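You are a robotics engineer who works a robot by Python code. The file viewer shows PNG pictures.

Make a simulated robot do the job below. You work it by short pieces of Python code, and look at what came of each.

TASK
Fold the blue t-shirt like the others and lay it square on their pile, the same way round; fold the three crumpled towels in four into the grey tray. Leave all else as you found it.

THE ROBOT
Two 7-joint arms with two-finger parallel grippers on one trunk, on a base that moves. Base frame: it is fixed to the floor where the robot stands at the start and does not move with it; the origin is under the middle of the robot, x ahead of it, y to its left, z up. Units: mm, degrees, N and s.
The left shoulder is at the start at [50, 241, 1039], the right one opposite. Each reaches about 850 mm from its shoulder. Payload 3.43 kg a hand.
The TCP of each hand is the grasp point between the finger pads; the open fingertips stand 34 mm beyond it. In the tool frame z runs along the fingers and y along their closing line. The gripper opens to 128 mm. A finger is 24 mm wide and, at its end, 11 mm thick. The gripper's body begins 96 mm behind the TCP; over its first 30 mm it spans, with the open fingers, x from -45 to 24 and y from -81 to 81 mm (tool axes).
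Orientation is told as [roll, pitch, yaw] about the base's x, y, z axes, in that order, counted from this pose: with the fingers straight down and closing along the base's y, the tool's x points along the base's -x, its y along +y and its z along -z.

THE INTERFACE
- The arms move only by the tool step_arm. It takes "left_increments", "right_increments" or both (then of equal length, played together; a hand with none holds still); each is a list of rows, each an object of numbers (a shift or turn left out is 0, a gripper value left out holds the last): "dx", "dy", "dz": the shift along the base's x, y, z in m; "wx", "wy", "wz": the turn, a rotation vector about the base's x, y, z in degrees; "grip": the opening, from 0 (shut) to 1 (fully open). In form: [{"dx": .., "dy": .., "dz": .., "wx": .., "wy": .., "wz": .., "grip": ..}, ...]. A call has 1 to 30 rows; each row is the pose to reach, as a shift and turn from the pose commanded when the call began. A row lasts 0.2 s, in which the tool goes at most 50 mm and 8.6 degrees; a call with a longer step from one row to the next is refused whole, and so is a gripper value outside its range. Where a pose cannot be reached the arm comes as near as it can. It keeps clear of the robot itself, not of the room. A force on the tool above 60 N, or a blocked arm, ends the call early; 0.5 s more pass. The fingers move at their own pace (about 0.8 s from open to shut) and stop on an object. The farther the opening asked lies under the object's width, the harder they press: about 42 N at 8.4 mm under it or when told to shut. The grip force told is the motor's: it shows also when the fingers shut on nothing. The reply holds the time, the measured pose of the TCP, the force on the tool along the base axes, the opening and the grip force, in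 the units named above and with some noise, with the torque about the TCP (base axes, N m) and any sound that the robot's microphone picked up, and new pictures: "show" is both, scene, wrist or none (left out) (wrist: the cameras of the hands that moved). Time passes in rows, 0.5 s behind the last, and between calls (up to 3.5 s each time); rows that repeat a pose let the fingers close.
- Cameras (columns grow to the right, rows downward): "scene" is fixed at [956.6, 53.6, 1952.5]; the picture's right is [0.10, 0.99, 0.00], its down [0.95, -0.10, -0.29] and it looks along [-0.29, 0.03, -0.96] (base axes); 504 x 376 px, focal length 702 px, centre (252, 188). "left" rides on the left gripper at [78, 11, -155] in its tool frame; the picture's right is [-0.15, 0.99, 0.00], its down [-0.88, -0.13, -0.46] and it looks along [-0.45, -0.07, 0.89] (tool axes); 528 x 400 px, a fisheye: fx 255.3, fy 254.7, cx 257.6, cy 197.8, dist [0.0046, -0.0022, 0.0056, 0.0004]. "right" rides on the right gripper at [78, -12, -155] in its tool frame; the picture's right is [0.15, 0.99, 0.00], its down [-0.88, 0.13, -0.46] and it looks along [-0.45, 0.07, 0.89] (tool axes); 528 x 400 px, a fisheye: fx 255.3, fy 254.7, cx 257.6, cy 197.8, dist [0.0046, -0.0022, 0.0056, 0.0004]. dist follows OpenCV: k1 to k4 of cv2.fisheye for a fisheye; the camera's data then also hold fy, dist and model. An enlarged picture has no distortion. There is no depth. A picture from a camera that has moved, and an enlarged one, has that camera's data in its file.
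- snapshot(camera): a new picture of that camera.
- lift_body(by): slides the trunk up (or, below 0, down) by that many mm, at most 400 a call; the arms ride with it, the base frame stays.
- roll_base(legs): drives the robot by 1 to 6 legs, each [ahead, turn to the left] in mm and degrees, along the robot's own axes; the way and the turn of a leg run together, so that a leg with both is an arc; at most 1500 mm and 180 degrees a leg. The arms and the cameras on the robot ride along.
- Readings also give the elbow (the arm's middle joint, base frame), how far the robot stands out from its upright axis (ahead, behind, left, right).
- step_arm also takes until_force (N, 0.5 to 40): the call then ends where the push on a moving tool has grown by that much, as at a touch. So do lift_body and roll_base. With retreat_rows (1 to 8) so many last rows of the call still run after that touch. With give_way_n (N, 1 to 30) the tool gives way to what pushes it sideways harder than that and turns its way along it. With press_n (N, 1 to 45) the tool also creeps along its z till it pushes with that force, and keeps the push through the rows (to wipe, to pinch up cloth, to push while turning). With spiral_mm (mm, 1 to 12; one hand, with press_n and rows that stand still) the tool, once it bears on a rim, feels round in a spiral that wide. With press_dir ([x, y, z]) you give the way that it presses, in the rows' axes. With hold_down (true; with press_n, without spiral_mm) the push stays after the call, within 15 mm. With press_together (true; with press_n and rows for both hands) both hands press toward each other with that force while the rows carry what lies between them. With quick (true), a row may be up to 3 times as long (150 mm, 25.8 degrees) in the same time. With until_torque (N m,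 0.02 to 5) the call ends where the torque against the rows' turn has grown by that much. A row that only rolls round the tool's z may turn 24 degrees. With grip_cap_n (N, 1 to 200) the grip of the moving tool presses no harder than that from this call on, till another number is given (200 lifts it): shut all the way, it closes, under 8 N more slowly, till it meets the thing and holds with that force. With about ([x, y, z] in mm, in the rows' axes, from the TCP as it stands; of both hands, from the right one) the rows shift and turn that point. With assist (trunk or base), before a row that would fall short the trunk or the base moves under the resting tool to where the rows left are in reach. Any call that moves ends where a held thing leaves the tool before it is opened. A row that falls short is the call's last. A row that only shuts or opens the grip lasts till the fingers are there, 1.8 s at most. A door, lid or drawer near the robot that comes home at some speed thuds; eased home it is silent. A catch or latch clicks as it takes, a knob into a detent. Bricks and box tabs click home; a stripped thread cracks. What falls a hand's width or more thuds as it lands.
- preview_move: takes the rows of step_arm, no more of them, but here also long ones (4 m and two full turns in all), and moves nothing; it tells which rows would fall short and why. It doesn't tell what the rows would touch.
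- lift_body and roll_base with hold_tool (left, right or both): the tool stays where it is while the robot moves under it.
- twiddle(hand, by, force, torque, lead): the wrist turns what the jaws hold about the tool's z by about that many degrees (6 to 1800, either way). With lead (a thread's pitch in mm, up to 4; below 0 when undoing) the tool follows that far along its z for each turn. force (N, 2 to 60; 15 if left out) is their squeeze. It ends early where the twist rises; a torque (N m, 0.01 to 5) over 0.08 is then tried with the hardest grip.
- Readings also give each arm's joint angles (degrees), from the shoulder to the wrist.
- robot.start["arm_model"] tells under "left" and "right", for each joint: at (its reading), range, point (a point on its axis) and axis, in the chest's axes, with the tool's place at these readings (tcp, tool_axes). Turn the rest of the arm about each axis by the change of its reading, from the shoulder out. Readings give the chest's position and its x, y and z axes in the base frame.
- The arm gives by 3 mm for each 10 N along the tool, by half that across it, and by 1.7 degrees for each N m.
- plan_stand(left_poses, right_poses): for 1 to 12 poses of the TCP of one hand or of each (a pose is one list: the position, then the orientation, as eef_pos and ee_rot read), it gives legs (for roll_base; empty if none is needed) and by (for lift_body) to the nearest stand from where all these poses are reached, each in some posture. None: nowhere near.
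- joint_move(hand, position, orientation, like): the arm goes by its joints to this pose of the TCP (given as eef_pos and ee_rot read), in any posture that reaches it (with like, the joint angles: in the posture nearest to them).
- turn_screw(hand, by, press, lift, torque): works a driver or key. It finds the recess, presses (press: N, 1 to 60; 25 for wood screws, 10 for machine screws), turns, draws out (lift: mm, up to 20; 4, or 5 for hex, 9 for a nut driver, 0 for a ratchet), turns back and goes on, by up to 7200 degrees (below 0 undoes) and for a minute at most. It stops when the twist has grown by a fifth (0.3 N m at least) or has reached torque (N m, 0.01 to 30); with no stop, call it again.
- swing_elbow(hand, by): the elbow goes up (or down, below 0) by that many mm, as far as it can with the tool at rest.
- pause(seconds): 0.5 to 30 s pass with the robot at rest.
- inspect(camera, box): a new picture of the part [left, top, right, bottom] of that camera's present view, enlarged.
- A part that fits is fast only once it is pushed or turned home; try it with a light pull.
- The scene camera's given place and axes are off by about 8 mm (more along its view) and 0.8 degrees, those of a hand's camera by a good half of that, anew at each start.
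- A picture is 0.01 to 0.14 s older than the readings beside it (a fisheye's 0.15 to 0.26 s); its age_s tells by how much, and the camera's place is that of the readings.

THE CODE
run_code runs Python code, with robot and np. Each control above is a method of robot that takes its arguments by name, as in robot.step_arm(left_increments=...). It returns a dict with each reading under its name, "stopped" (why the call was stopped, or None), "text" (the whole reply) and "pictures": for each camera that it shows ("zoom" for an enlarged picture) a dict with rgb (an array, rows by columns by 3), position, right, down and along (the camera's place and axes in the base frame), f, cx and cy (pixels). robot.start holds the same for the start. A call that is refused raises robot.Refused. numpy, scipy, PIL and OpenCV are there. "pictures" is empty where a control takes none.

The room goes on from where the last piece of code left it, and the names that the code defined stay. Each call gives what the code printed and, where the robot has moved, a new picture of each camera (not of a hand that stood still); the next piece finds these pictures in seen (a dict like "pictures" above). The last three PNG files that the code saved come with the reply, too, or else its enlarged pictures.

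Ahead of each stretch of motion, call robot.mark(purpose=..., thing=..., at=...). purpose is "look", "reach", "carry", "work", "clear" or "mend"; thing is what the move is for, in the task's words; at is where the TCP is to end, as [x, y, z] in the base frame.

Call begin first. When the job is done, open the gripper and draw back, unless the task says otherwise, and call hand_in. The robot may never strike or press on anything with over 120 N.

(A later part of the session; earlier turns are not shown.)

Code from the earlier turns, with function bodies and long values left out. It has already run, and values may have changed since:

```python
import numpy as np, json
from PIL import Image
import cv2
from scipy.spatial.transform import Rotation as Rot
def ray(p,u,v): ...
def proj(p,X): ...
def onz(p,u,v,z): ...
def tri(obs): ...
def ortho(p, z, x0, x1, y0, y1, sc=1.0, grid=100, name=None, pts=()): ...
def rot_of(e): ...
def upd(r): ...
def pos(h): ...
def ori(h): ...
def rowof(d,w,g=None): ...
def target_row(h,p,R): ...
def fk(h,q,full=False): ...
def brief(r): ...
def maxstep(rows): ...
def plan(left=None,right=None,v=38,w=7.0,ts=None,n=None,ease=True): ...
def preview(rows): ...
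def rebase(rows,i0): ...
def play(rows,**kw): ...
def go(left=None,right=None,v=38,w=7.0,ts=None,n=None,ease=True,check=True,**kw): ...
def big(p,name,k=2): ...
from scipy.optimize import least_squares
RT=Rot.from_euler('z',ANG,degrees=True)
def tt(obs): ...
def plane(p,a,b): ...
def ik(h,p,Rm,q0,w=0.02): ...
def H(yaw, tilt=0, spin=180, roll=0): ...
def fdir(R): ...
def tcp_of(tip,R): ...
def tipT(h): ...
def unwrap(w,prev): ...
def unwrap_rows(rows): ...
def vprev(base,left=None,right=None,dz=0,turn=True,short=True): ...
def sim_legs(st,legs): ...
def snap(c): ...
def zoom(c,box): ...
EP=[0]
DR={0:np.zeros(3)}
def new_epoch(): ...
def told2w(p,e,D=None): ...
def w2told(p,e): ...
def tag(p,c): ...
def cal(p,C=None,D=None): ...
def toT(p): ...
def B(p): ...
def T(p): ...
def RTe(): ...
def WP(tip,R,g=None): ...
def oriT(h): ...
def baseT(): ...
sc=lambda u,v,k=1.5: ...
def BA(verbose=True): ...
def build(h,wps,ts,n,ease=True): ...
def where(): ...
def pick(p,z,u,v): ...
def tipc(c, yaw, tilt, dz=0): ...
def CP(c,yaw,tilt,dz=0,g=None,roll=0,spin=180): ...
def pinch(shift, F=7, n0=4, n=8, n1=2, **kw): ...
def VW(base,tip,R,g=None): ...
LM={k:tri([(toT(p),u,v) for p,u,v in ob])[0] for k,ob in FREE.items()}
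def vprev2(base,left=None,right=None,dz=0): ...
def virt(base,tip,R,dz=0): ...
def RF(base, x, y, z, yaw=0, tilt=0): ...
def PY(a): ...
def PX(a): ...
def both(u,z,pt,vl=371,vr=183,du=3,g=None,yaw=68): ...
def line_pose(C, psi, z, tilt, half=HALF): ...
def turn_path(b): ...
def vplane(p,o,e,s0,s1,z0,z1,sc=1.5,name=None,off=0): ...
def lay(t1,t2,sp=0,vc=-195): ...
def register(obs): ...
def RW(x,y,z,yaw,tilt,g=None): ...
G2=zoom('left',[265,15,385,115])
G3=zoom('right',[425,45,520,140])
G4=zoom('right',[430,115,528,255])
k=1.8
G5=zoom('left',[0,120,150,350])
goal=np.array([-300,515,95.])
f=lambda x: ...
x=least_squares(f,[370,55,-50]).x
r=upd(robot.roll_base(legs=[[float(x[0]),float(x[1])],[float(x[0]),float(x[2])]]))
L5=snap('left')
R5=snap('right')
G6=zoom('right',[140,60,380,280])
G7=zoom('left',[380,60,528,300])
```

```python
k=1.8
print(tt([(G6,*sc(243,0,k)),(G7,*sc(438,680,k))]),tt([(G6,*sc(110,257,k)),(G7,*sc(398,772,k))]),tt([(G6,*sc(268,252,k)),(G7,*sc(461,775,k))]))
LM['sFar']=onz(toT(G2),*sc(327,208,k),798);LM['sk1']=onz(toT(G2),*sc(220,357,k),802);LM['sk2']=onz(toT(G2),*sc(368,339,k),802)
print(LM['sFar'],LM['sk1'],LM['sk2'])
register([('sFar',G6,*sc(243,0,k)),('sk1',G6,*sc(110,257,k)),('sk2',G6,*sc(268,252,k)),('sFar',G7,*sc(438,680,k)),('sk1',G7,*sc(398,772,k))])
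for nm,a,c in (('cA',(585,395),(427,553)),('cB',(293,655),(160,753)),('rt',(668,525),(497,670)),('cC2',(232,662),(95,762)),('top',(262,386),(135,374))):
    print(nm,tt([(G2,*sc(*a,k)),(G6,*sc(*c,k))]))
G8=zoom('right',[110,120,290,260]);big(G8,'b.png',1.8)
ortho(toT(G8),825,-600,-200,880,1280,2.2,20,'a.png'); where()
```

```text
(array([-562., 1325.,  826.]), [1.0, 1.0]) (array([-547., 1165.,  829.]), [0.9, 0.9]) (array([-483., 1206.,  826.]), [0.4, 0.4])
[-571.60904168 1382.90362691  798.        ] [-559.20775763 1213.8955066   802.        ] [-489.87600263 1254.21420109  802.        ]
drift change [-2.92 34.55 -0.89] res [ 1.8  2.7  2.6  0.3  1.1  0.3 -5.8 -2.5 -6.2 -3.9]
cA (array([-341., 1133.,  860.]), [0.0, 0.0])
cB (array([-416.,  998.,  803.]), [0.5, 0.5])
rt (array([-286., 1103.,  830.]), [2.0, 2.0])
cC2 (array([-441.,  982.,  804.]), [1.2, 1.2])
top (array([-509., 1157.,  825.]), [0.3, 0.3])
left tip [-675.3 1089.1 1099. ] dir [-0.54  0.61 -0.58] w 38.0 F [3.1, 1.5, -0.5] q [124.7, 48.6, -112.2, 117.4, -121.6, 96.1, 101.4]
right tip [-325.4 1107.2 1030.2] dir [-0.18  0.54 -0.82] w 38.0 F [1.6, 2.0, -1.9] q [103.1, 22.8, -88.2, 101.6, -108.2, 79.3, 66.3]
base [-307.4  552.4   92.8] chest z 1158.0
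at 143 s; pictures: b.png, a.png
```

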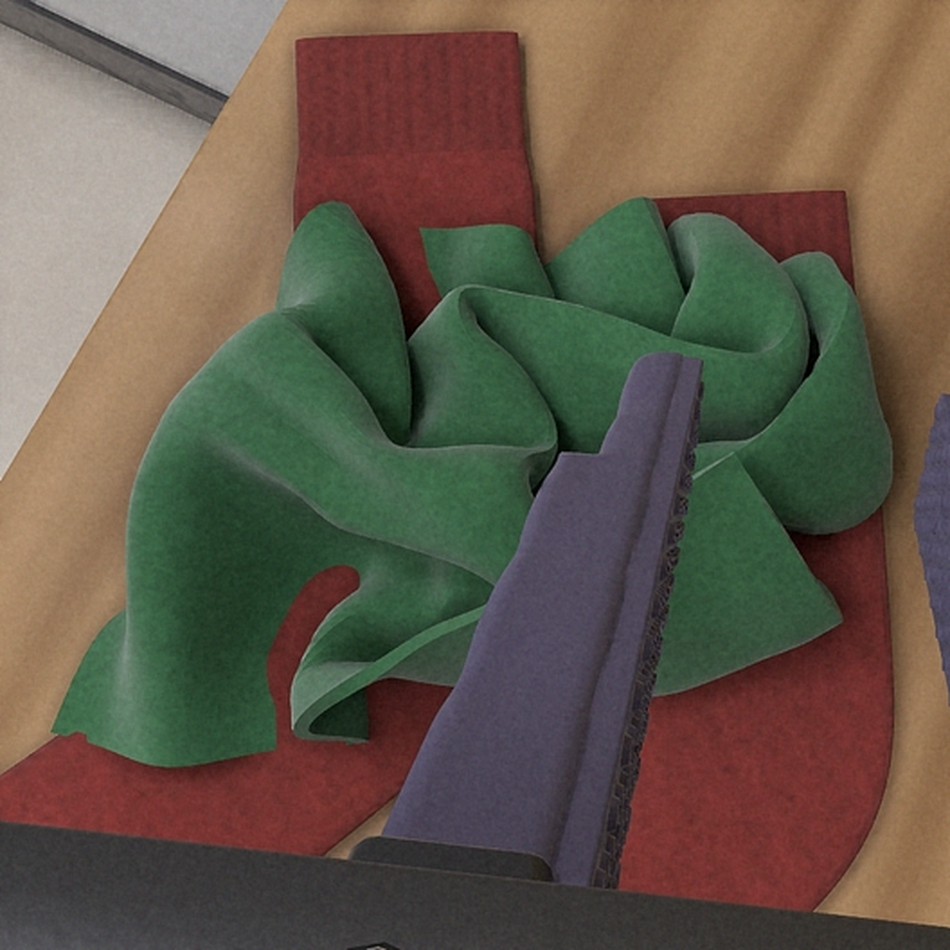

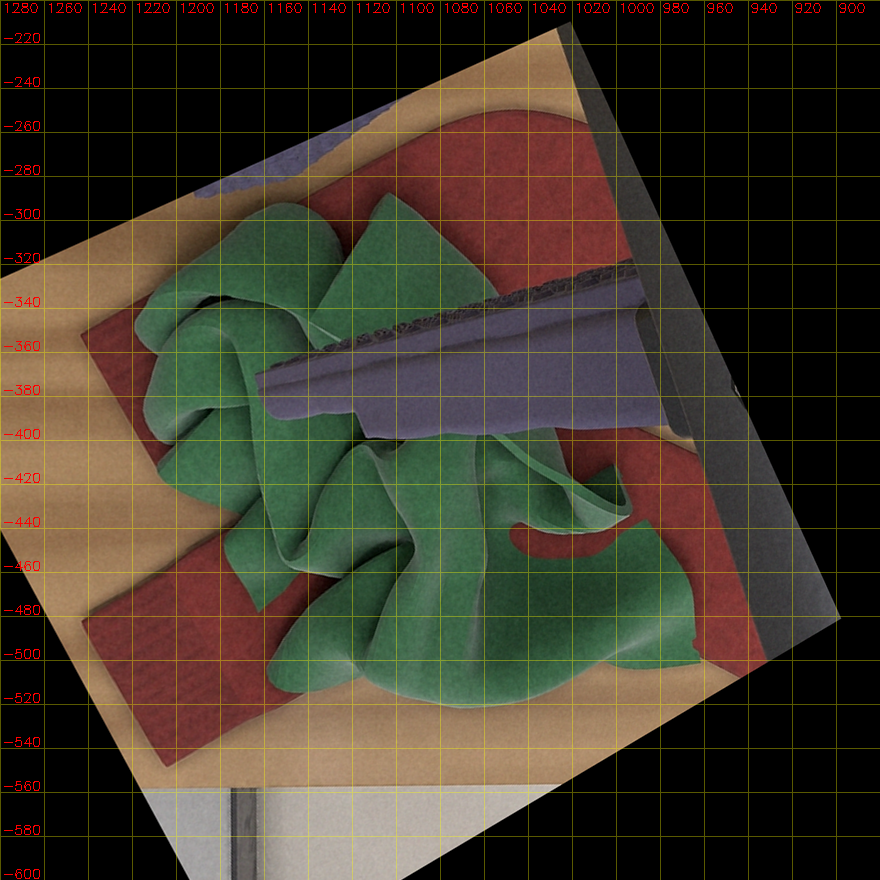

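```python
DR[EP[0]]-=np.array([-2.92,34.55,-0.89])
LM['sFar']=onz(toT(G2),*sc(327,208,k),825);LM['sk1']=onz(toT(G2),*sc(220,357,k),828);LM['sk2']=onz(toT(G2),*sc(368,339,k),828)
register([('sFar',G6,*sc(243,0,k)),('sk1',G6,*sc(110,257,k)),('sk2',G6,*sc(268,252,k)),('sFar',G7,*sc(438,680,k)),('sk1',G7,*sc(398,772,k))])
for nm,a,c in (('cA',(585,395),(735,453)),('cB',(293,655),(365,740)),('bend',(268,590),(300,730)),('rt',(668,525),(842,622)),('cC2',(232,662),(275,750)),('cC',(80,665),(52,733)),('top',(262,386),(330,202))):
    print(nm,tt([(G2,*sc(*a,k)),(G8,*sc(*c,k))]))
print('cD',onz(toT(G8),*sc(420,230,k),840))
ortho(toT(G8),850,-600,-200,850,1250,2.2,20,'a.png'); where()
```

```text
drift change [-2.66 -3.35 -1.06] res [-0.3  1.9  0.6 -0.5 -0.3 -0.6 -0.1 -0.2  0.1 -1.1]
cA (array([-333., 1091.,  883.]), [1.0, 1.0])
cB (array([-403.,  964.,  828.]), [0.3, 0.3])
bend (array([-415.,  963.,  856.]), [0.4, 0.4])
rt (array([-280., 1063.,  855.]), [1.7, 1.7])
cC2 (array([-426.,  950.,  829.]), [0.8, 0.8])
cC (array([-490.,  925.,  827.]), [1.2, 1.2])
top (array([-490., 1114.,  849.]), [0.2, 0.2])
cD [-463.16640065 1121.29593329  840.        ]
left tip [-666.8 1052.9 1099. ] dir [-0.54  0.62 -0.58] w 38.0 F [3.1, 1.5, -0.5] q [124.7, 48.6, -112.2, 117.4, -121.6, 96.1, 101.4]
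right tip [-316.8 1070.  1030.2] dir [-0.18  0.54 -0.82] w 38.0 F [1.6, 2.0, -1.9] q [103.1, 22.8, -88.2, 101.6, -108.2, 79.3, 66.3]
base [-300.5  515.2   92.7] chest z 1158.0
at 143 s; pictures: a.png
```

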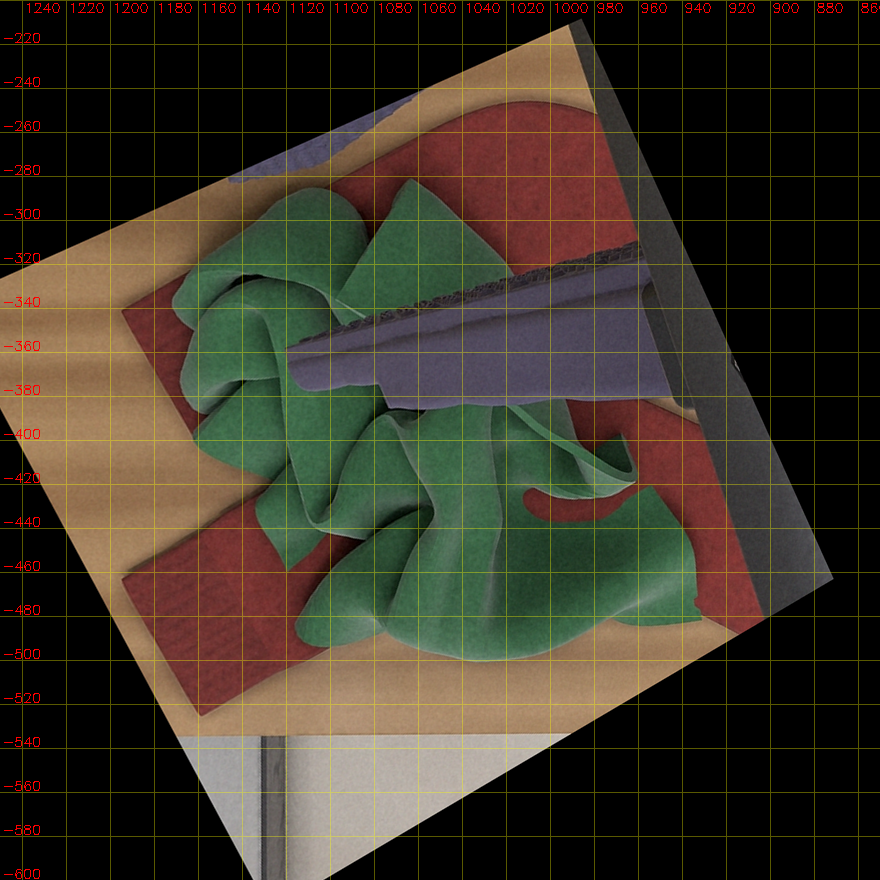

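```python
Lw=[WP((-490,950,950),H(90,15),50)]
Rw=[WP((-325,1075,965),H(110,25),50)]
robot.mark(purpose='reach',thing="the green towel's corners",at=list(map(float,Rw[-1][0])))
r=go(Lw,Rw,v=42,w=7.3); where()
L5=snap('left');R5=snap('right')
G9=zoom('left',[190,60,430,260]);Ga=zoom('right',[130,80,330,270])
big(G9,'a.png',1.8);big(Ga,'b.png',1.8)
```

```text
time=145.2 | left_eef_pos=[-305.2, 1019.6, 982.3] | left_ee_rot=[-0.3, 15.1, -99.8] | left_wrist_force=[0.3, -0.2, 0.7] | left_gripper_width=50.0 | right_eef_pos=[-117.6, 1109.9, 995.1] | right_ee_rot=[-0.2, 25.1, -80.0] | right_wrist_force=[0.6, 3.0, -0.3] | right_gripper_width=50.0 | left joints allow a turn about the tool's z of=[240.0, -100.0] | right joints allow a turn about the tool's z of=[140.0, -230.0]
left tip [-489.4  950.8  949.5] dir [-0.01  0.26 -0.97] w 50.0 F [0.3, -0.2, 0.7] q [111.9, 45.3, -104.7, 120.3, -90.7, 78.6, 71.6]
right tip [-324.6 1076.3  964.3] dir [-0.15  0.4  -0.91] w 50.0 F [0.6, 3.0, -0.3] q [97.4, 18.2, -90.2, 91.3, -104.0, 78.0, 58.2]
base [-300.6  515.5   92.7] chest z 1157.9
at 145 s; pictures: scene, right, left, a.png, b.png
```

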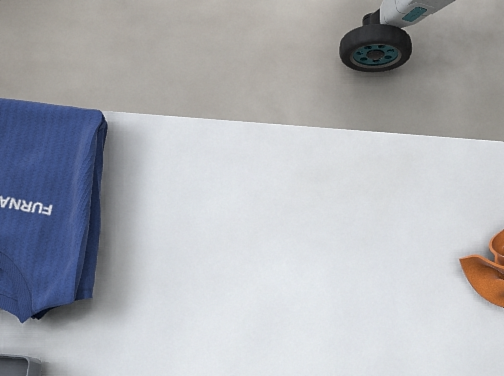

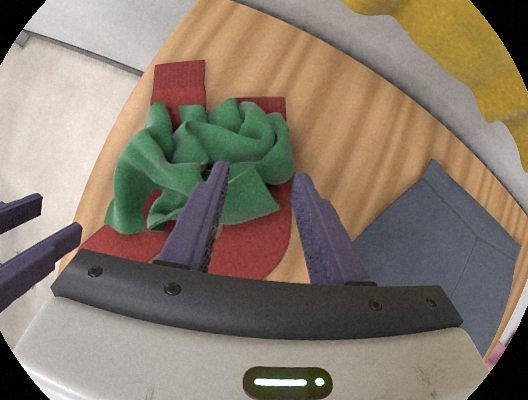

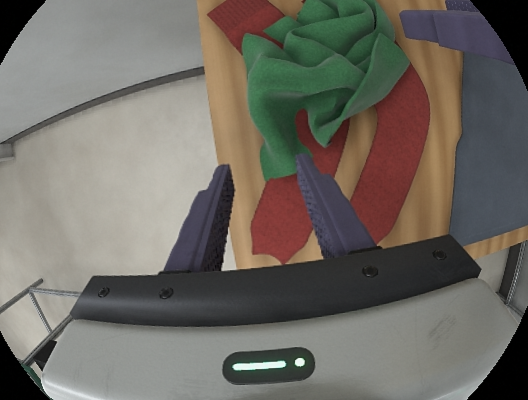

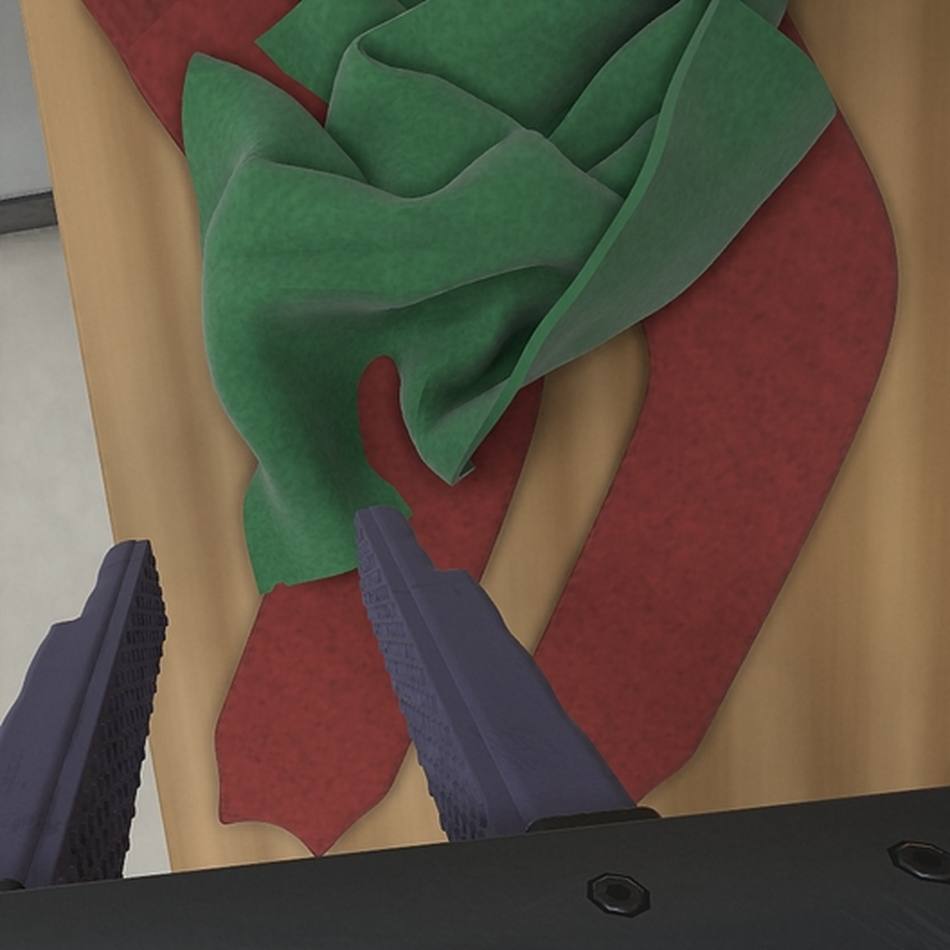

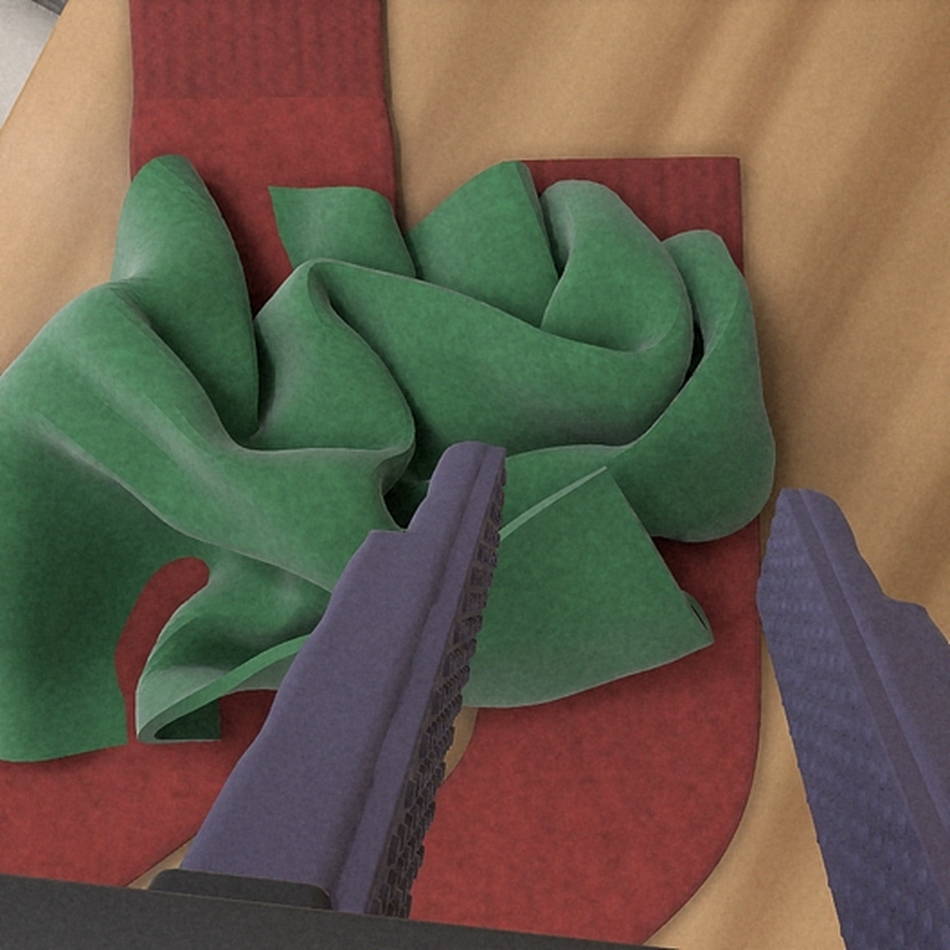

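```python
from scipy.ndimage import gaussian_filter, uniform_filter
import matplotlib
def hmap(views,u0,u1,v0,v1,z0,z1,sc=1.5,dz=1.5,win=15,name=None):
    zs=np.arange(z0,z1,dz); Q=[]
    for p in views:
        q=toT(p); g=q['rgb'].astype(np.float32).mean(2); q=dict(q); q['rgb']=np.log(g+8); Q.append(q)
    best=[]
    for z_ in zs:
        I=[ortho(q,z_,u0,u1,v0,v1,sc,0) for q in Q]; I=[gaussian_filter(a,0.8)-gaussian_filter(a,5) for a in I]
        S=0;n=0
        for i in range(len(I)):
            for j in range(i):
                S=S+gaussian_filter(I[i]*I[j],win/3)/np.sqrt(gaussian_filter(I[i]**2,win/3)*gaussian_filter(I[j]**2,win/3)+1e-10); n+=1
        best.append(S/n)
    best=np.array(best); Z=zs[best.argmax(0)]; C=best.max(0)
    col=cv2.applyColorMap(((Z-z0)/(z1-z0)*255).astype(np.uint8),cv2.COLORMAP_TURBO)[...,::-1].copy(); col[C<0.45]//=4
    q=toT(views[0]); Hh,W=Z.shape; xs=u1-(np.arange(Hh)+.5)/sc; ys=v1-(np.arange(W)+.5)/sc
    X=np.stack([np.repeat(xs[:,None],W,1),np.repeat(ys[None],Hh,0),cv2.medianBlur(Z.astype(np.float32),5)],-1); uv=proj(q,X).astype(np.float32)
    tex=cv2.remap(np.ascontiguousarray(q['rgb']),uv[...,0],uv[...,1],cv2.INTER_LINEAR)
    k_=max(1,int(600/max(Hh,W)+0.5)); out=[]
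    for im in(tex,col):
        im=cv2.resize(im,None,fx=k_,fy=k_,interpolation=cv2.INTER_NEAREST)
        for x in range(int(np.ceil(u0/20))*20,int(u1),20): cv2.putText(im,str(x),(1,int((u1-x)*sc*k_)+3),0,0.35,(255,255,255),1)
        for y in range(int(np.ceil(v0/20))*20,int(v1),40): cv2.putText(im,str(y),(int((v1-y)*sc*k_)-12,10),0,0.35,(255,255,255),1)
        out.append(im)
    for x in range(int(np.ceil(u0/20))*20+20,int(u1),20):
        for y in range(int(np.ceil(v0/20))*20+20,int(v1)-10,20):
            i,j=int((u1-x)*sc),int((v1-y)*sc)
            if i<Hh and j<W and C[i,j]>0.45: cv2.putText(out[1],str(int(Z[i,j])-800),(j*k_-7,i*k_+3),0,0.33,(0,0,0),1)
            cv2.circle(out[0],(j*k_,i*k_),1,(255,255,0),-1)
    if name: Image.fromarray(np.hstack(out)).save(name)
    return Z,C
Gb=zoom('left',[300,0,430,130]); big(Gb,'b.png',1.6)
hmap([Ga,G8],-440,-260,980,1170,820,910,sc=1.6,name='a.png')
print(tt([(Ga,*sc(605,467,k)),(G8,*sc(735,453,k))]))
print(tt([(G9,*sc(260,593,k)),(G8,*sc(52,733,k))]))
```

```text
Traceback (most recent call last):
  File "code71", line 3, in <module>
    import matplotlib
ModuleNotFoundError: No module named 'matplotlib'
at 145 s; pictures: none, as the robot has not moved
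```

```python
from scipy.ndimage import gaussian_filter
def hmap(views,u0,u1,v0,v1,z0,z1,sc=1.5,dz=1.5,win=15,name=None):
    zs=np.arange(z0,z1,dz); Q=[]
    for p in views:
        q=toT(p); g=q['rgb'].astype(np.float32).mean(2); q=dict(q); q['rgb']=np.log(g+8); Q.append(q)
    best=[]
    for z_ in zs:
        I=[ortho(q,z_,u0,u1,v0,v1,sc,0) for q in Q]; I=[gaussian_filter(a,0.8)-gaussian_filter(a,5) for a in I]
        S=0;n=0
        for i in range(len(I)):
            for j in range(i):
                S=S+gaussian_filter(I[i]*I[j],win/3)/np.sqrt(gaussian_filter(I[i]**2,win/3)*gaussian_filter(I[j]**2,win/3)+1e-10); n+=1
        best.append(S/n)
    best=np.array(best); Z=zs[best.argmax(0)]; C=best.max(0)
    col=cv2.applyColorMap(((Z-z0)/(z1-z0)*255).astype(np.uint8),cv2.COLORMAP_TURBO)[...,::-1].copy(); col[C<0.45]//=4
    q=toT(views[0]); Hh,W=Z.shape; xs=u1-(np.arange(Hh)+.5)/sc; ys=v1-(np.arange(W)+.5)/sc
    X=np.stack([np.repeat(xs[:,None],W,1),np.repeat(ys[None],Hh,0),cv2.medianBlur(Z.astype(np.float32),5)],-1); uv=proj(q,X).astype(np.float32)
    tex=cv2.remap(np.ascontiguousarray(q['rgb']),uv[...,0],uv[...,1],cv2.INTER_LINEAR)
    k_=max(1,int(600/max(Hh,W)+0.5)); out=[]
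    for im in(tex,col):
        im=cv2.resize(im,None,fx=k_,fy=k_,interpolation=cv2.INTER_NEAREST)
        for x in range(int(np.ceil(u0/20))*20,int(u1),20): cv2.putText(im,str(x),(1,int((u1-x)*sc*k_)+3),0,0.35,(255,255,255),1)
        for y in range(int(np.ceil(v0/20))*20,int(v1),40): cv2.putText(im,str(y),(int((v1-y)*sc*k_)-12,10),0,0.35,(255,255,255),1)
        out.append(im)
    for x in range(int(np.ceil(u0/10))*10+20,int(u1),10):
        for y in range(int(np.ceil(v0/10))*10+10,int(v1)-10,10):
            i,j=int((u1-x)*sc),int((v1-y)*sc)
            if i<Hh and j<W and C[i,j]>0.45 and (sc*k_>2.5 or (x%20==0 and y%20==0)): cv2.putText(out[1],str(int(Z[i,j])-800),(j*k_-7,i*k_+3),0,0.33,(0,0,0),1)
            if x%20==0 and y%20==0: cv2.circle(out[0],(j*k_,i*k_),1,(255,255,0),-1)
    if name: Image.fromarray(np.hstack(out)).save(name)
    return Z,C
Gb=zoom('left',[300,0,430,130]); big(Gb,'b.png',1.6)
hmap([Ga,G8],-440,-260,980,1170,820,910,sc=1.6,name='a.png')
print(tt([(Ga,*sc(605,467,k)),(G8,*sc(735,453,k))]))
print(tt([(G9,*sc(260,593,k)),(G8,*sc(52,733,k))]))
```

```text
(array([-333., 1092.,  880.]), [0.4, 0.4])
(array([-491.,  925.,  829.]), [0.6, 0.6])
at 145 s; pictures: b.png, a.png
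```

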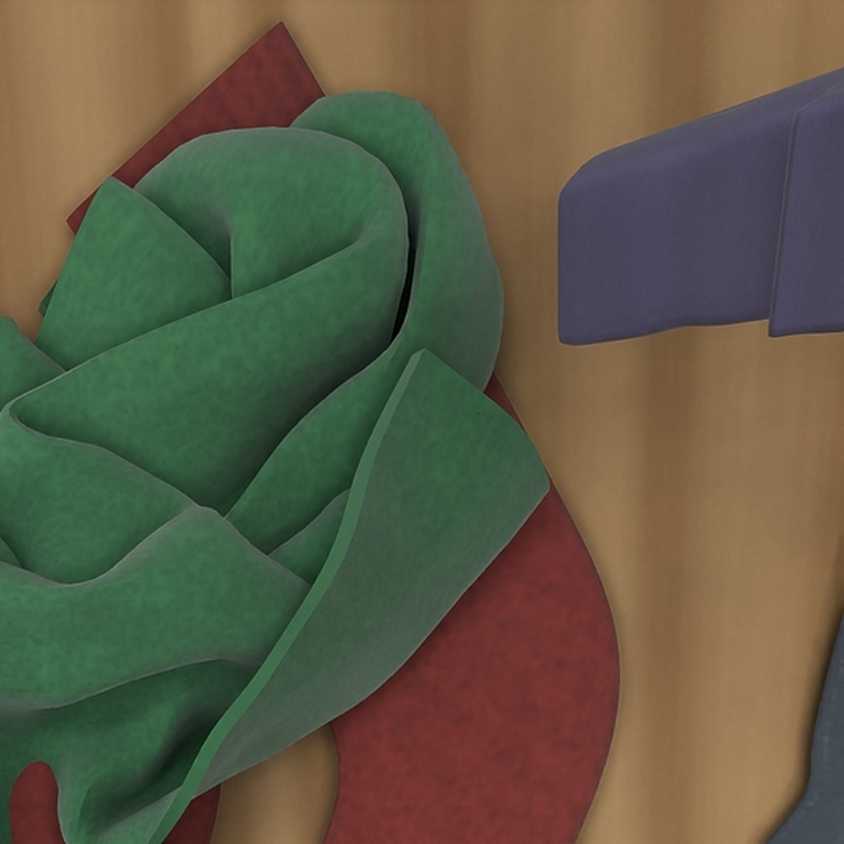

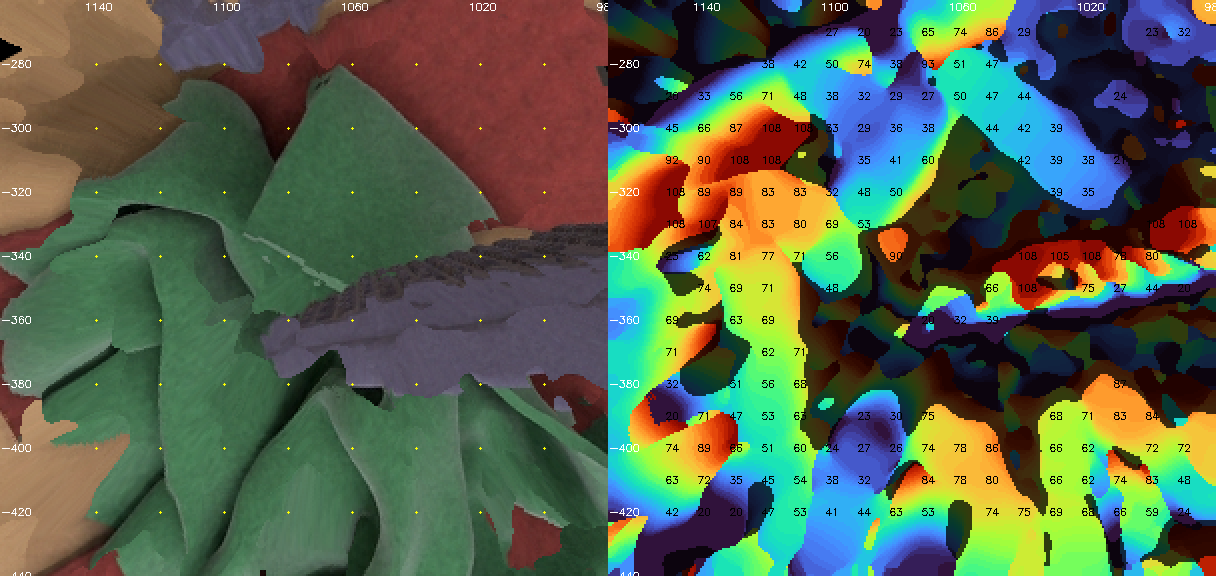

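```python
Lw=[CP((-468,948,829),90,28,45,34),CP((-468,948,829),90,28,8,34)]
Rw=[WP((-343,1063,915),H(54,14),44),WP((-340,1068,864),H(54,14),44)]
Lup=[WP((-470,965,1000),H(90,35)),WP((-500,1020,1200),H(90,55)),WP((-520,1040,1380),H(92,72))]
Rup=[WP((-325,1060,1010),H(40,15)),WP((-295,1050,1200),RT.identity()*Rot.from_euler('z',92,degrees=True)*PY(45)*H(-70)),WP((-290,1050,1380),Rot.from_euler('z',92,degrees=True)*PY(70)*H(-70))]
t=preview(plan(Lw+Lup,Rw+Rup)); print(t)
r=go(Lw,Rw,v=25); where()
G9=zoom('left',[190,80,350,240]);Ga=zoom('right',[185,90,345,250])
```

```text
every row is in reach
time=148.8 | left_eef_pos=[-284.8, 1015.5, 871.7] | left_ee_rot=[0.0, 27.8, -100.1] | left_wrist_force=[0.9, 1.3, -0.8] | left_gripper_width=33.6 | right_eef_pos=[-142.4, 1112.5, 897.2] | right_ee_rot=[0.0, 13.8, -135.7] | right_wrist_force=[-0.5, 0.4, -1.1] | right_gripper_width=44.0 | left joints allow a turn about the tool's z of=[290.0, -130.0] | right joints allow a turn about the tool's z of=[70.0, -270.0]
left tip [-468.3  957.2  841.6] dir [ 0.    0.47 -0.88] w 33.6 F [0.9, 1.3, -0.8] q [98.3, 41.5, -115.8, 128.7, -127.7, 69.9, 94.2]
right tip [-339.8 1067.7  864.2] dir [ 0.14  0.19 -0.97] w 44.0 F [-0.5, 0.4, -1.1] q [89.0, -2.2, -94.8, 62.3, -102.1, 88.6, 104.1]
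base [-300.6  515.5   92.7] chest z 1157.8
at 149 s; pictures: scene, right, left, 355_zoom.png, 356_zoom.png
```

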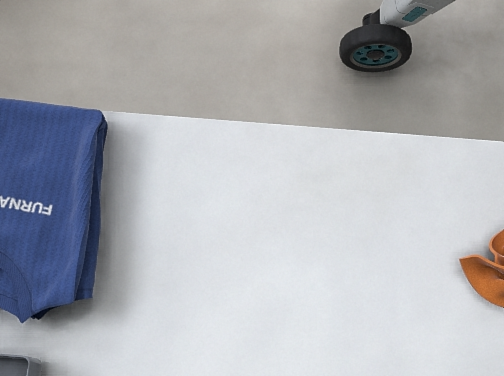

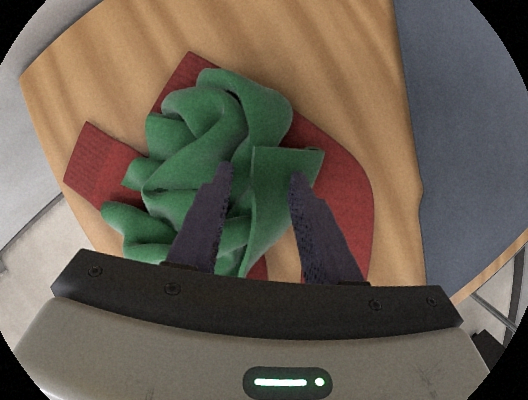

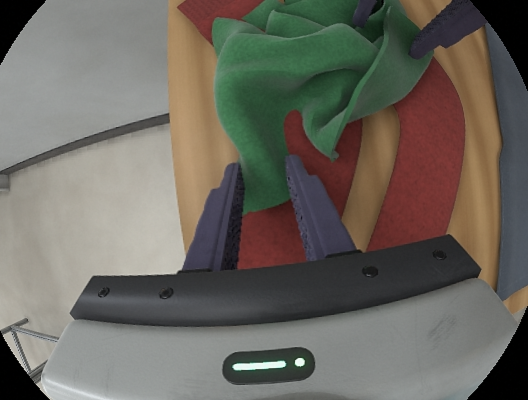

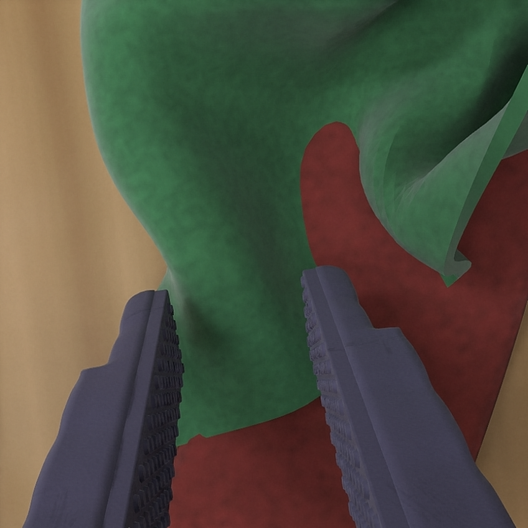

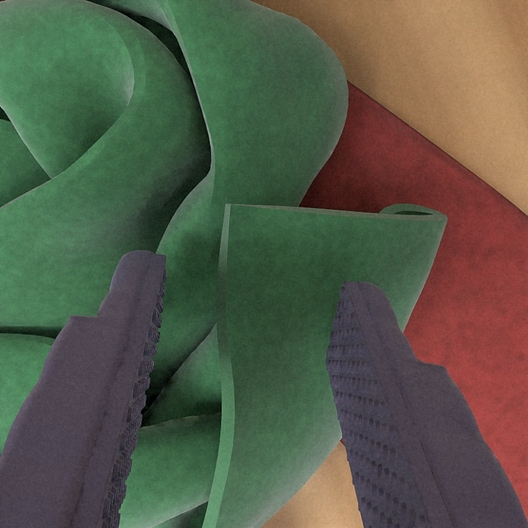

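```python
r=go(right=[WP((-339,1069,861),H(54,14),0),WP((-339,1069,861),H(54,14),0)],ts=np.array([0.75,1]),n=6,ease=False)
r=pinch({'left':(3,0)},F=6,n0=4,n=7,n1=3); where()
G9=zoom('left',[190,80,350,240]);Ga=zoom('right',[185,90,345,250])
```

```text
time=150.5 | left_eef_pos=[-284.8, 1015.4, 872.1] | left_ee_rot=[0.0, 27.8, -100.1] | left_wrist_force=[0.8, 1.3, -0.9] | left_gripper_width=33.6 | right_eef_pos=[-142.3, 1113.8, 894.4] | right_ee_rot=[0.3, 14.2, -135.6] | right_wrist_force=[1.8, -0.1, -1.7] | right_gripper_width=2.8 | left_mean force=[0.85, 1.31, -0.78] | right_mean force=[1.82, -0.24, -1.7] | right joints allow a turn about the tool's z of=[70.0, -270.0]
time=159.5 | left_eef_pos=[-282.1, 1015.2, 858.7] | left_ee_rot=[0.3, 28.1, -99.9] | left_wrist_force=[0.1, 2.2, 6.5] | left_gripper_width=6.4 | right_eef_pos=[-142.3, 1113.4, 894.8] | right_ee_rot=[0.3, 14.2, -135.6] | right_wrist_force=[0.5, 0.6, -1.4] | right_gripper_width=2.8 | left_mean force=[0.27, 2.49, 5.91] | right_mean force=[0.41, 0.71, -1.5] | left joints allow a turn about the tool's z of=[290.0, -130.0]
left tip [-465.5  957.5  828.7] dir [ 0.01  0.47 -0.88] w 6.4 F [0.1, 2.2, 6.5] q [95.7, 40.9, -116.0, 127.9, -130.6, 69.6, 95.4]
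right tip [-339.6 1068.7  861.8] dir [ 0.15  0.2  -0.97] w 2.8 F [0.5, 0.6, -1.4] q [88.8, -2.7, -95.2, 61.5, -102.4, 88.5, 103.8]
base [-300.6  515.5   92.7] chest z 1157.9
at 160 s; pictures: scene, right, left, 361_zoom.png, 362_zoom.png
```

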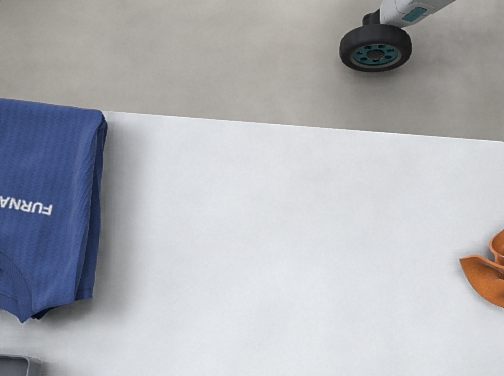

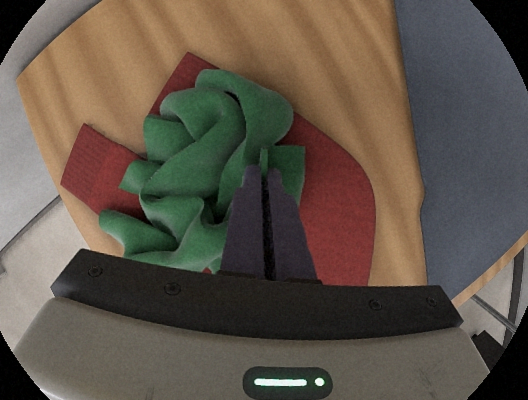

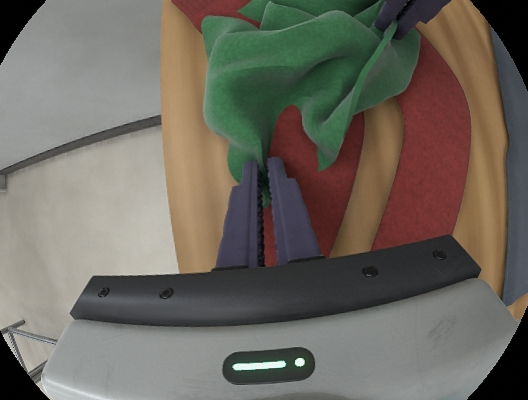

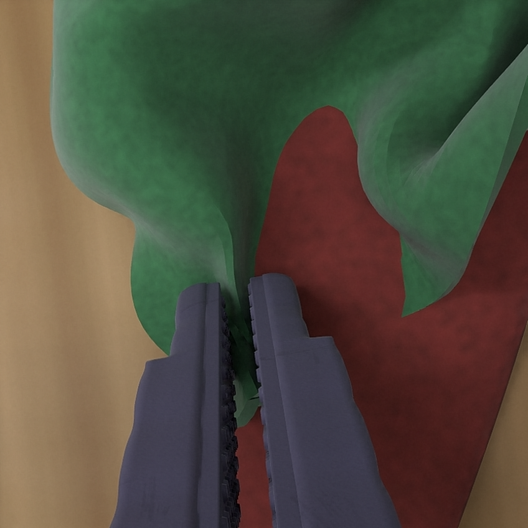

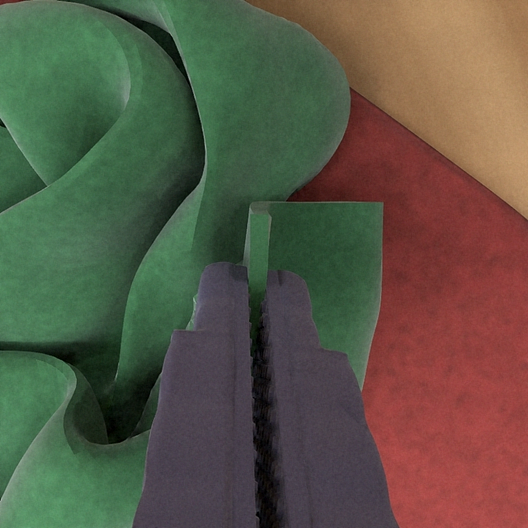

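```python
robot.mark(purpose='carry',thing="the green towel",at=list(map(float,Rup[-1][0])))
r=go([WP((-475,970,1005),H(90,35))],[WP((-320,1062,1015),H(40,15))],v=24); where()
L5=snap('left');R5=snap('right')
```

```text
time=161.9 | left_eef_pos=[-289.2, 1024.9, 1029.5] | left_ee_rot=[0.1, 35.0, -99.6] | left_wrist_force=[1.1, 1.1, -2.5] | left_gripper_width=4.0 | right_eef_pos=[-125.1, 1105.0, 1047.4] | right_ee_rot=[-0.1, 14.7, -149.8] | right_wrist_force=[-0.7, 1.8, -1.7] | right_gripper_width=2.8 | left joints allow a turn about the tool's z of=[260.0, -90.0] | right joints allow a turn about the tool's z of=[60.0, -280.0]
left tip [-474.3  969.4 1001.6] dir [ 0.    0.57 -0.82] w 4.0 F [1.1, 1.1, -2.5] q [116.2, 46.6, -102.9, 133.0, -107.7, 78.6, 86.4]
right tip [-319.6 1062.2 1014.5] dir [ 0.19  0.16 -0.97] w 2.8 F [-0.7, 1.8, -1.7] q [102.8, -2.8, -87.2, 58.1, -94.0, 104.3, 112.1]
base [-300.6  515.5   92.7] chest z 1158.0
at 162 s; pictures: scene, right, left
```

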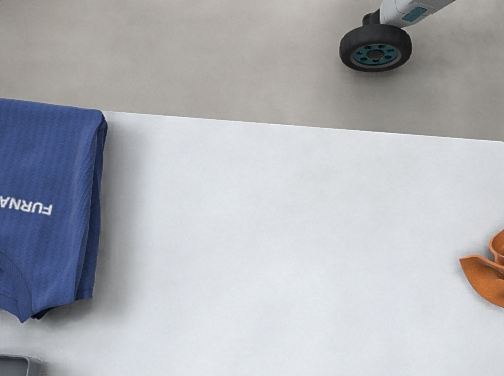

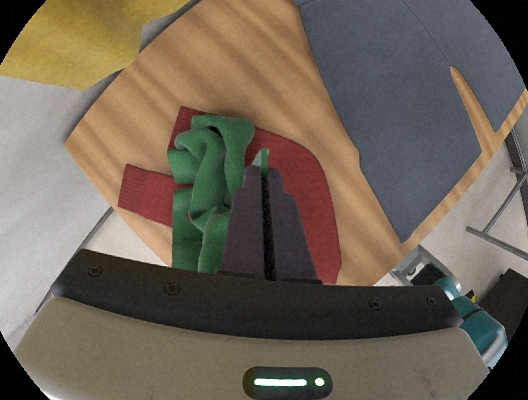

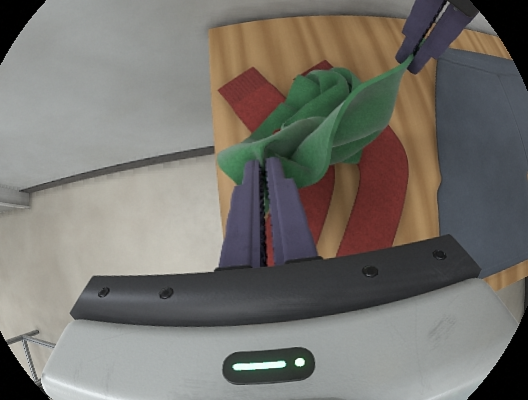

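```python
RZ=lambda a: Rot.from_euler('z',a,degrees=True)
Lup=[WP((-505,1030,1200),H(90,55)),WP((-515,1040,1385),H(92,72))]
Rup=[WP((-298,1060,1200),RZ(92)*PY(45)*H(-70)),WP((-295,1050,1385),RZ(92)*PY(70)*H(-70))]
r=go(Lup,Rup,v=28,w=6); where()
L5=snap('left');R5=snap('right');big(L5,'a.png',1.6);big(R5,'b.png',1.6)
```

```text
time=166.0 | left_eef_pos=[-317.8, 1088.4, 1396.2] | left_ee_rot=[0.0, 71.9, -97.9] | left_wrist_force=[4.7, -1.9, 1.1] | left_gripper_width=4.0 | right_eef_pos=[-100.6, 1061.1, 1397.1] | right_ee_rot=[-69.0, 18.7, 179.2] | right_wrist_force=[-0.4, 0.6, -4.0] | right_gripper_width=2.8 | left joints allow a turn about the tool's z of=[230.0, -110.0] | right joints allow a turn about the tool's z of=[40.0, -320.0]
left tip [-514.4 1039.9 1385.6] dir [-0.03  0.95 -0.31] w 4.0 F [4.7, -1.9, 1.1] q [141.1, 45.6, -86.9, 108.0, -107.0, 82.4, 62.7]
right tip [-295.7 1049.5 1385.6] dir [-0.03  0.94 -0.34] w 2.8 F [-0.4, 0.6, -4.0] q [132.4, 15.7, -75.6, 93.0, -116.8, 97.9, 142.7]
base [-300.6  515.5   92.7] chest z 1157.5
at 166 s; pictures: scene, right, left, a.png, b.png
```

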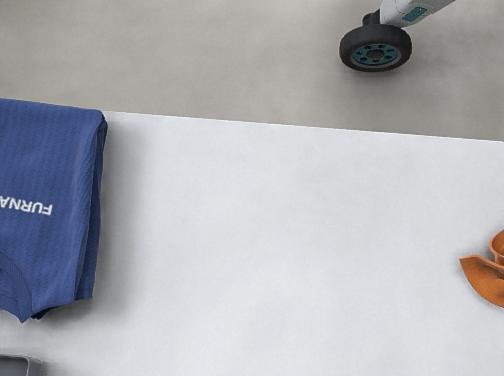

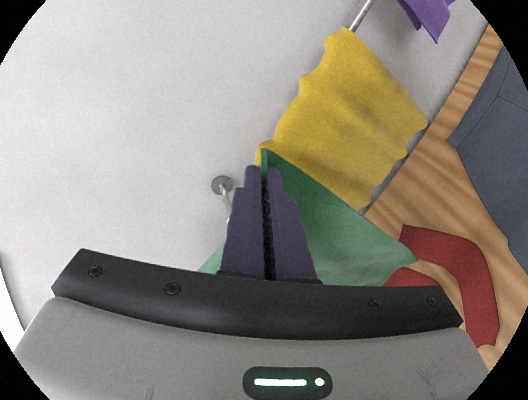

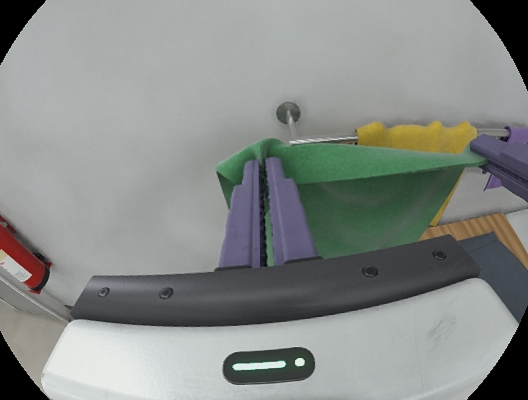

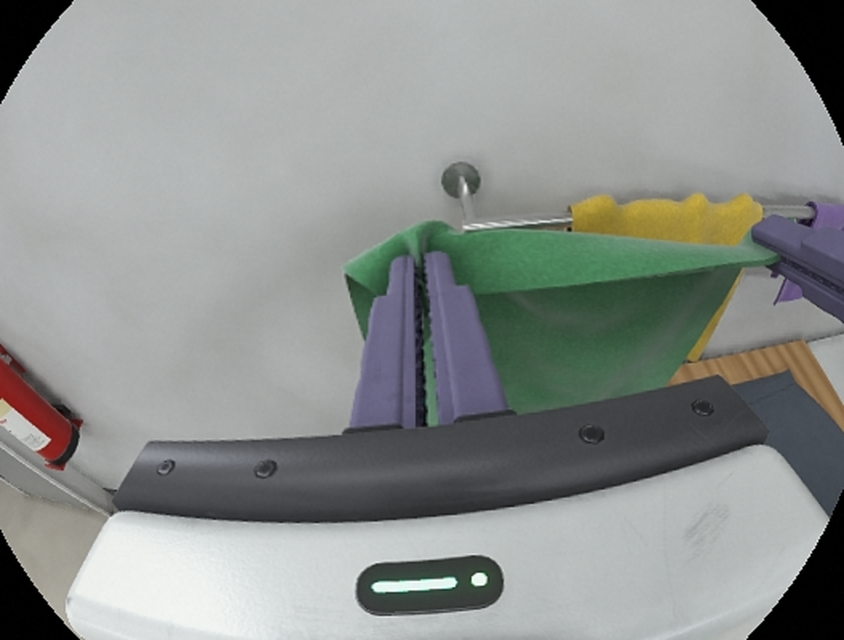

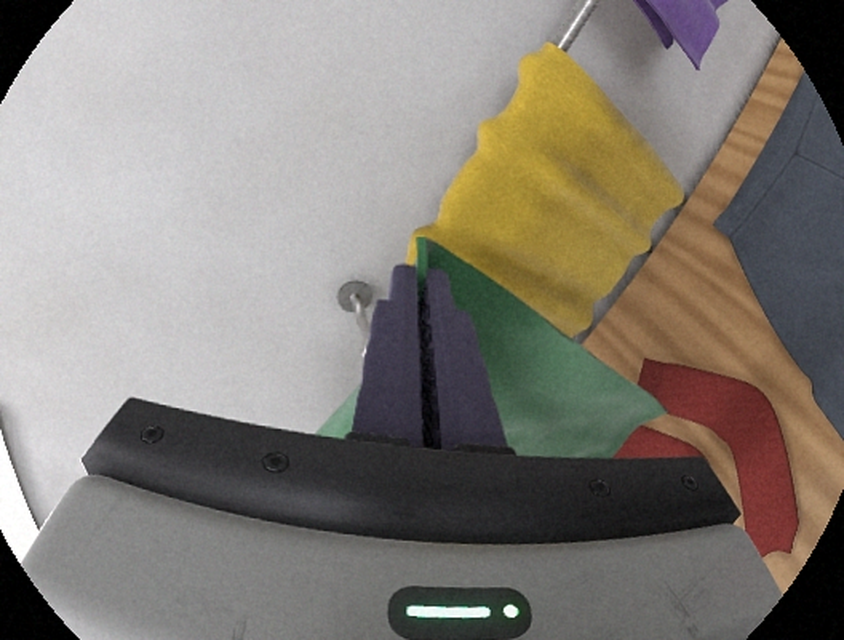

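```python
G9=zoom('right',[350,190,528,360])
o,d=ray(toT(R5),418,259); print(o,d)
for vv in (1030,1055,1080): print((o+d*(vv-o[1])/d[1]).round(0))
ortho(toT(G9),828,-600,-200,780,1280,1.6,50,'a.png');
```

```text
[-225.85858587  890.76759566 1483.14854236] [-0.20882902  0.30455004 -0.92932218]
[-321. 1030. 1058.]
[-338. 1055.  982.]
[-356. 1080.  906.]
at 170 s; pictures: a.png
```

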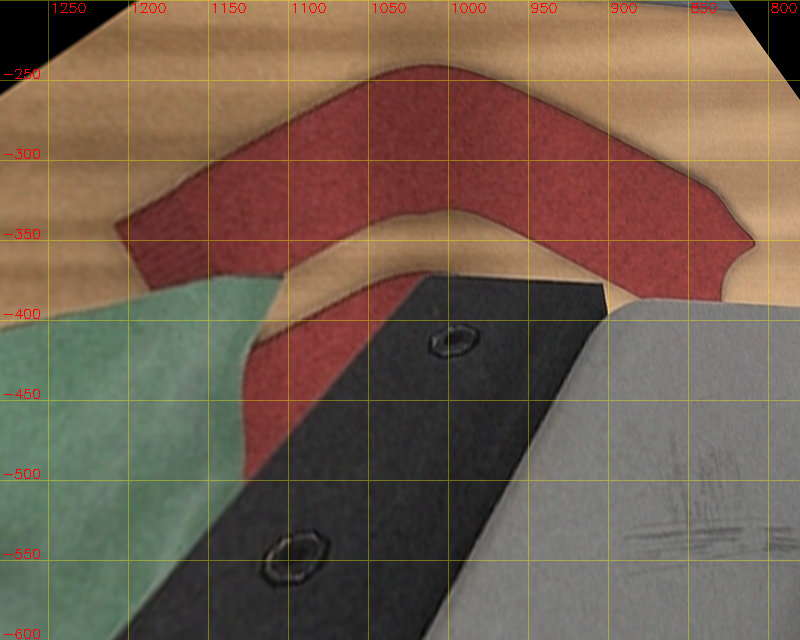

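```python
def laypose(u,vc,z,tilt,half=110,psi=0):
    C=np.array([u,vc]); a=np.radians(psi); d=np.array([-np.sin(a),np.cos(a)])
    return (np.r_[C+half*d,z],RZ(psi)*H(0,tilt)),(np.r_[C-half*d,z],RZ(psi)*PY(tilt)*H(-70))
for b in [(235,215,20),(235,215,12),(235,180,20),(250,200,15)]:
    vc=300
    Pl=[laypose(800,380,1385,70,psi=b[2]),laypose(990,vc,1290,78),laypose(780,vc,1040,55),laypose(640,vc,890,35),laypose(560,vc,820,15)]
    print(b,'lay',vprev2(b,[p[0] for p in Pl],[p[1] for p in Pl])[:330])
    L=[RF(b,450,200,1100,0,30),((555,425,900),H(0)),((555,425,805),H(0)),((555,300,920),H(0)),((555,185,815),H(0))]
    R=[RF(b,600,-150,1100,0,40),((980,425,900),H(10,40)),((990,425,812),H(10,42)),((990,300,925),H(0,35)),((990,185,820),H(0,30))]
    print('   fold',vprev2(b,L,R)[:330])
    R=[RF(b,600,-150,1100,0,40),((770,225,900),H(70,15)),((770,225,812),H(70,15)),((850,100,1120),H(30,30)),((1020,-380,1080),H(-10,50)),((1020,-270,940),H(0,38)),((1020,-160,830),H(0,30))]
    print('   tray',vprev2(b,[RF(b,450,300,1100,0,30)]*7,R)[:330])
```

```text
(235, 215, 20) lay right hand would fall short: row 4, 5 (row 4: joint 6, 7 at its end; short by 146.0 mm and 15.0 degrees; another posture of the arm reaches the last pose)
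   fold every row is in reach
   tray every row is in reach
(235, 215, 12) lay right hand would fall short: row 4, 5 (row 4: joint 6, 7 at its end; short by 74.0 mm and 7.0 degrees; another posture of the arm reaches the last pose)
   fold right hand would fall short: row 2, 3, 4 (row 2: the arm would meet the robot's body; short by 25.0 mm and 0.0 degrees; another posture of the arm reaches the last pose)
   tray every row is in reach
(235, 180, 20) lay right hand would fall short: row 4, 5 (row 4: joint 6, 7 at its end; short by 167.0 mm and 17.0 degrees; another posture of the arm reaches the last pose)
   fold right hand would fall short: row 2, 3, 4 (row 2: the arm is stretched; short by 10.0 mm and 0.0 degrees; another posture of the arm reaches the last pose)
   tray every row is in reach
(250, 200, 15) lay right hand would fall short: row 4, 5 (row 4: joint 6, 7 at its end; short by 155.0 mm and 16.0 degrees; another posture of the arm reaches the last pose)
   fold right hand would fall short: row 2, 3, 4 (row 2: the arm is stretched; short by 9.0 mm and 0.0 degrees; another posture of the arm reaches the last pose)
   tray every row is in reach
at 170 s; pictures: scene
```

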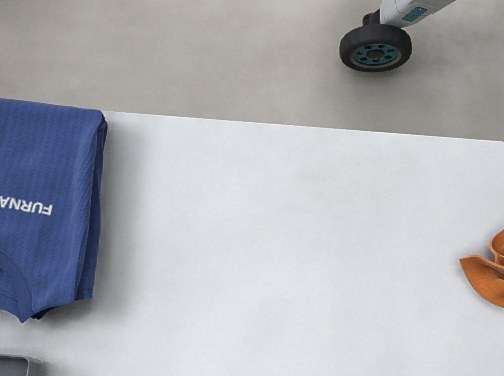

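```python
b=(235,215,0); vc=300
Pl=[laypose(800,250,1385,70),laypose(990,vc,1290,78),laypose(780,vc,1040,55),laypose(640,vc,890,35),laypose(570,vc,820,18)]
print(vprev2(b,[p[0] for p in Pl],[p[1] for p in Pl])[:330])
goal=np.array([235,215,0.])
f=lambda x: sim_legs(baseT(),[[-200,-72],[x[0],x[1]],[x[0],x[2]]])-goal
x=least_squares(f,[330,-60,40]).x; print(x,f(x))
legs=[[-200,-72],[float(x[0]),float(x[1])],[float(x[0]),float(x[2])]]
robot.mark(purpose='carry',thing="the green towel, to the folding table",at=list(map(float,B((760,215,1396)))))
r=upd(robot.roll_base(legs=legs)); brief(r); new_epoch(); where()
L5=snap('left');R5=snap('right');S5=snap('scene')
```

```text
left hand would fall short: row 4, 5 (row 4: joint 4 at its end; short by 46.0 mm and 5.0 degrees; another posture of the arm reaches the last pose)
[338.00833284 -56.33249786  35.6676012 ] [-2.79953838e-11  1.72406089e-10 -4.81281681e-12]
time=178.2 | left_eef_pos=[818.0, 279.2, 1395.5] | left_ee_rot=[-0.4, 71.8, 169.8] | left_wrist_force=[-0.1, -1.6, 2.0] | left_gripper_width=3.2 | right_eef_pos=[782.2, 61.7, 1396.2] | right_ee_rot=[-68.8, 18.6, 87.3] | right_wrist_force=[-0.1, -3.5, -2.0] | right_gripper_width=2.8
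left tip [ 775.6  402.7 1384.9] dir [ 0.95 -0.   -0.31] w 3.2 F [-0.1, -1.6, 2.0] q [140.9, 45.5, -86.8, 108.0, -107.3, 82.7, 62.7]
right tip [ 776.8  182.3 1384.5] dir [ 0.94  0.   -0.34] w 2.8 F [-0.1, -3.5, -2.0] q [132.2, 15.9, -75.4, 93.1, -116.6, 97.8, 142.5]
base [243.2 206.3   0.7] chest z 1157.5
at 179 s; pictures: scene, right, left
```

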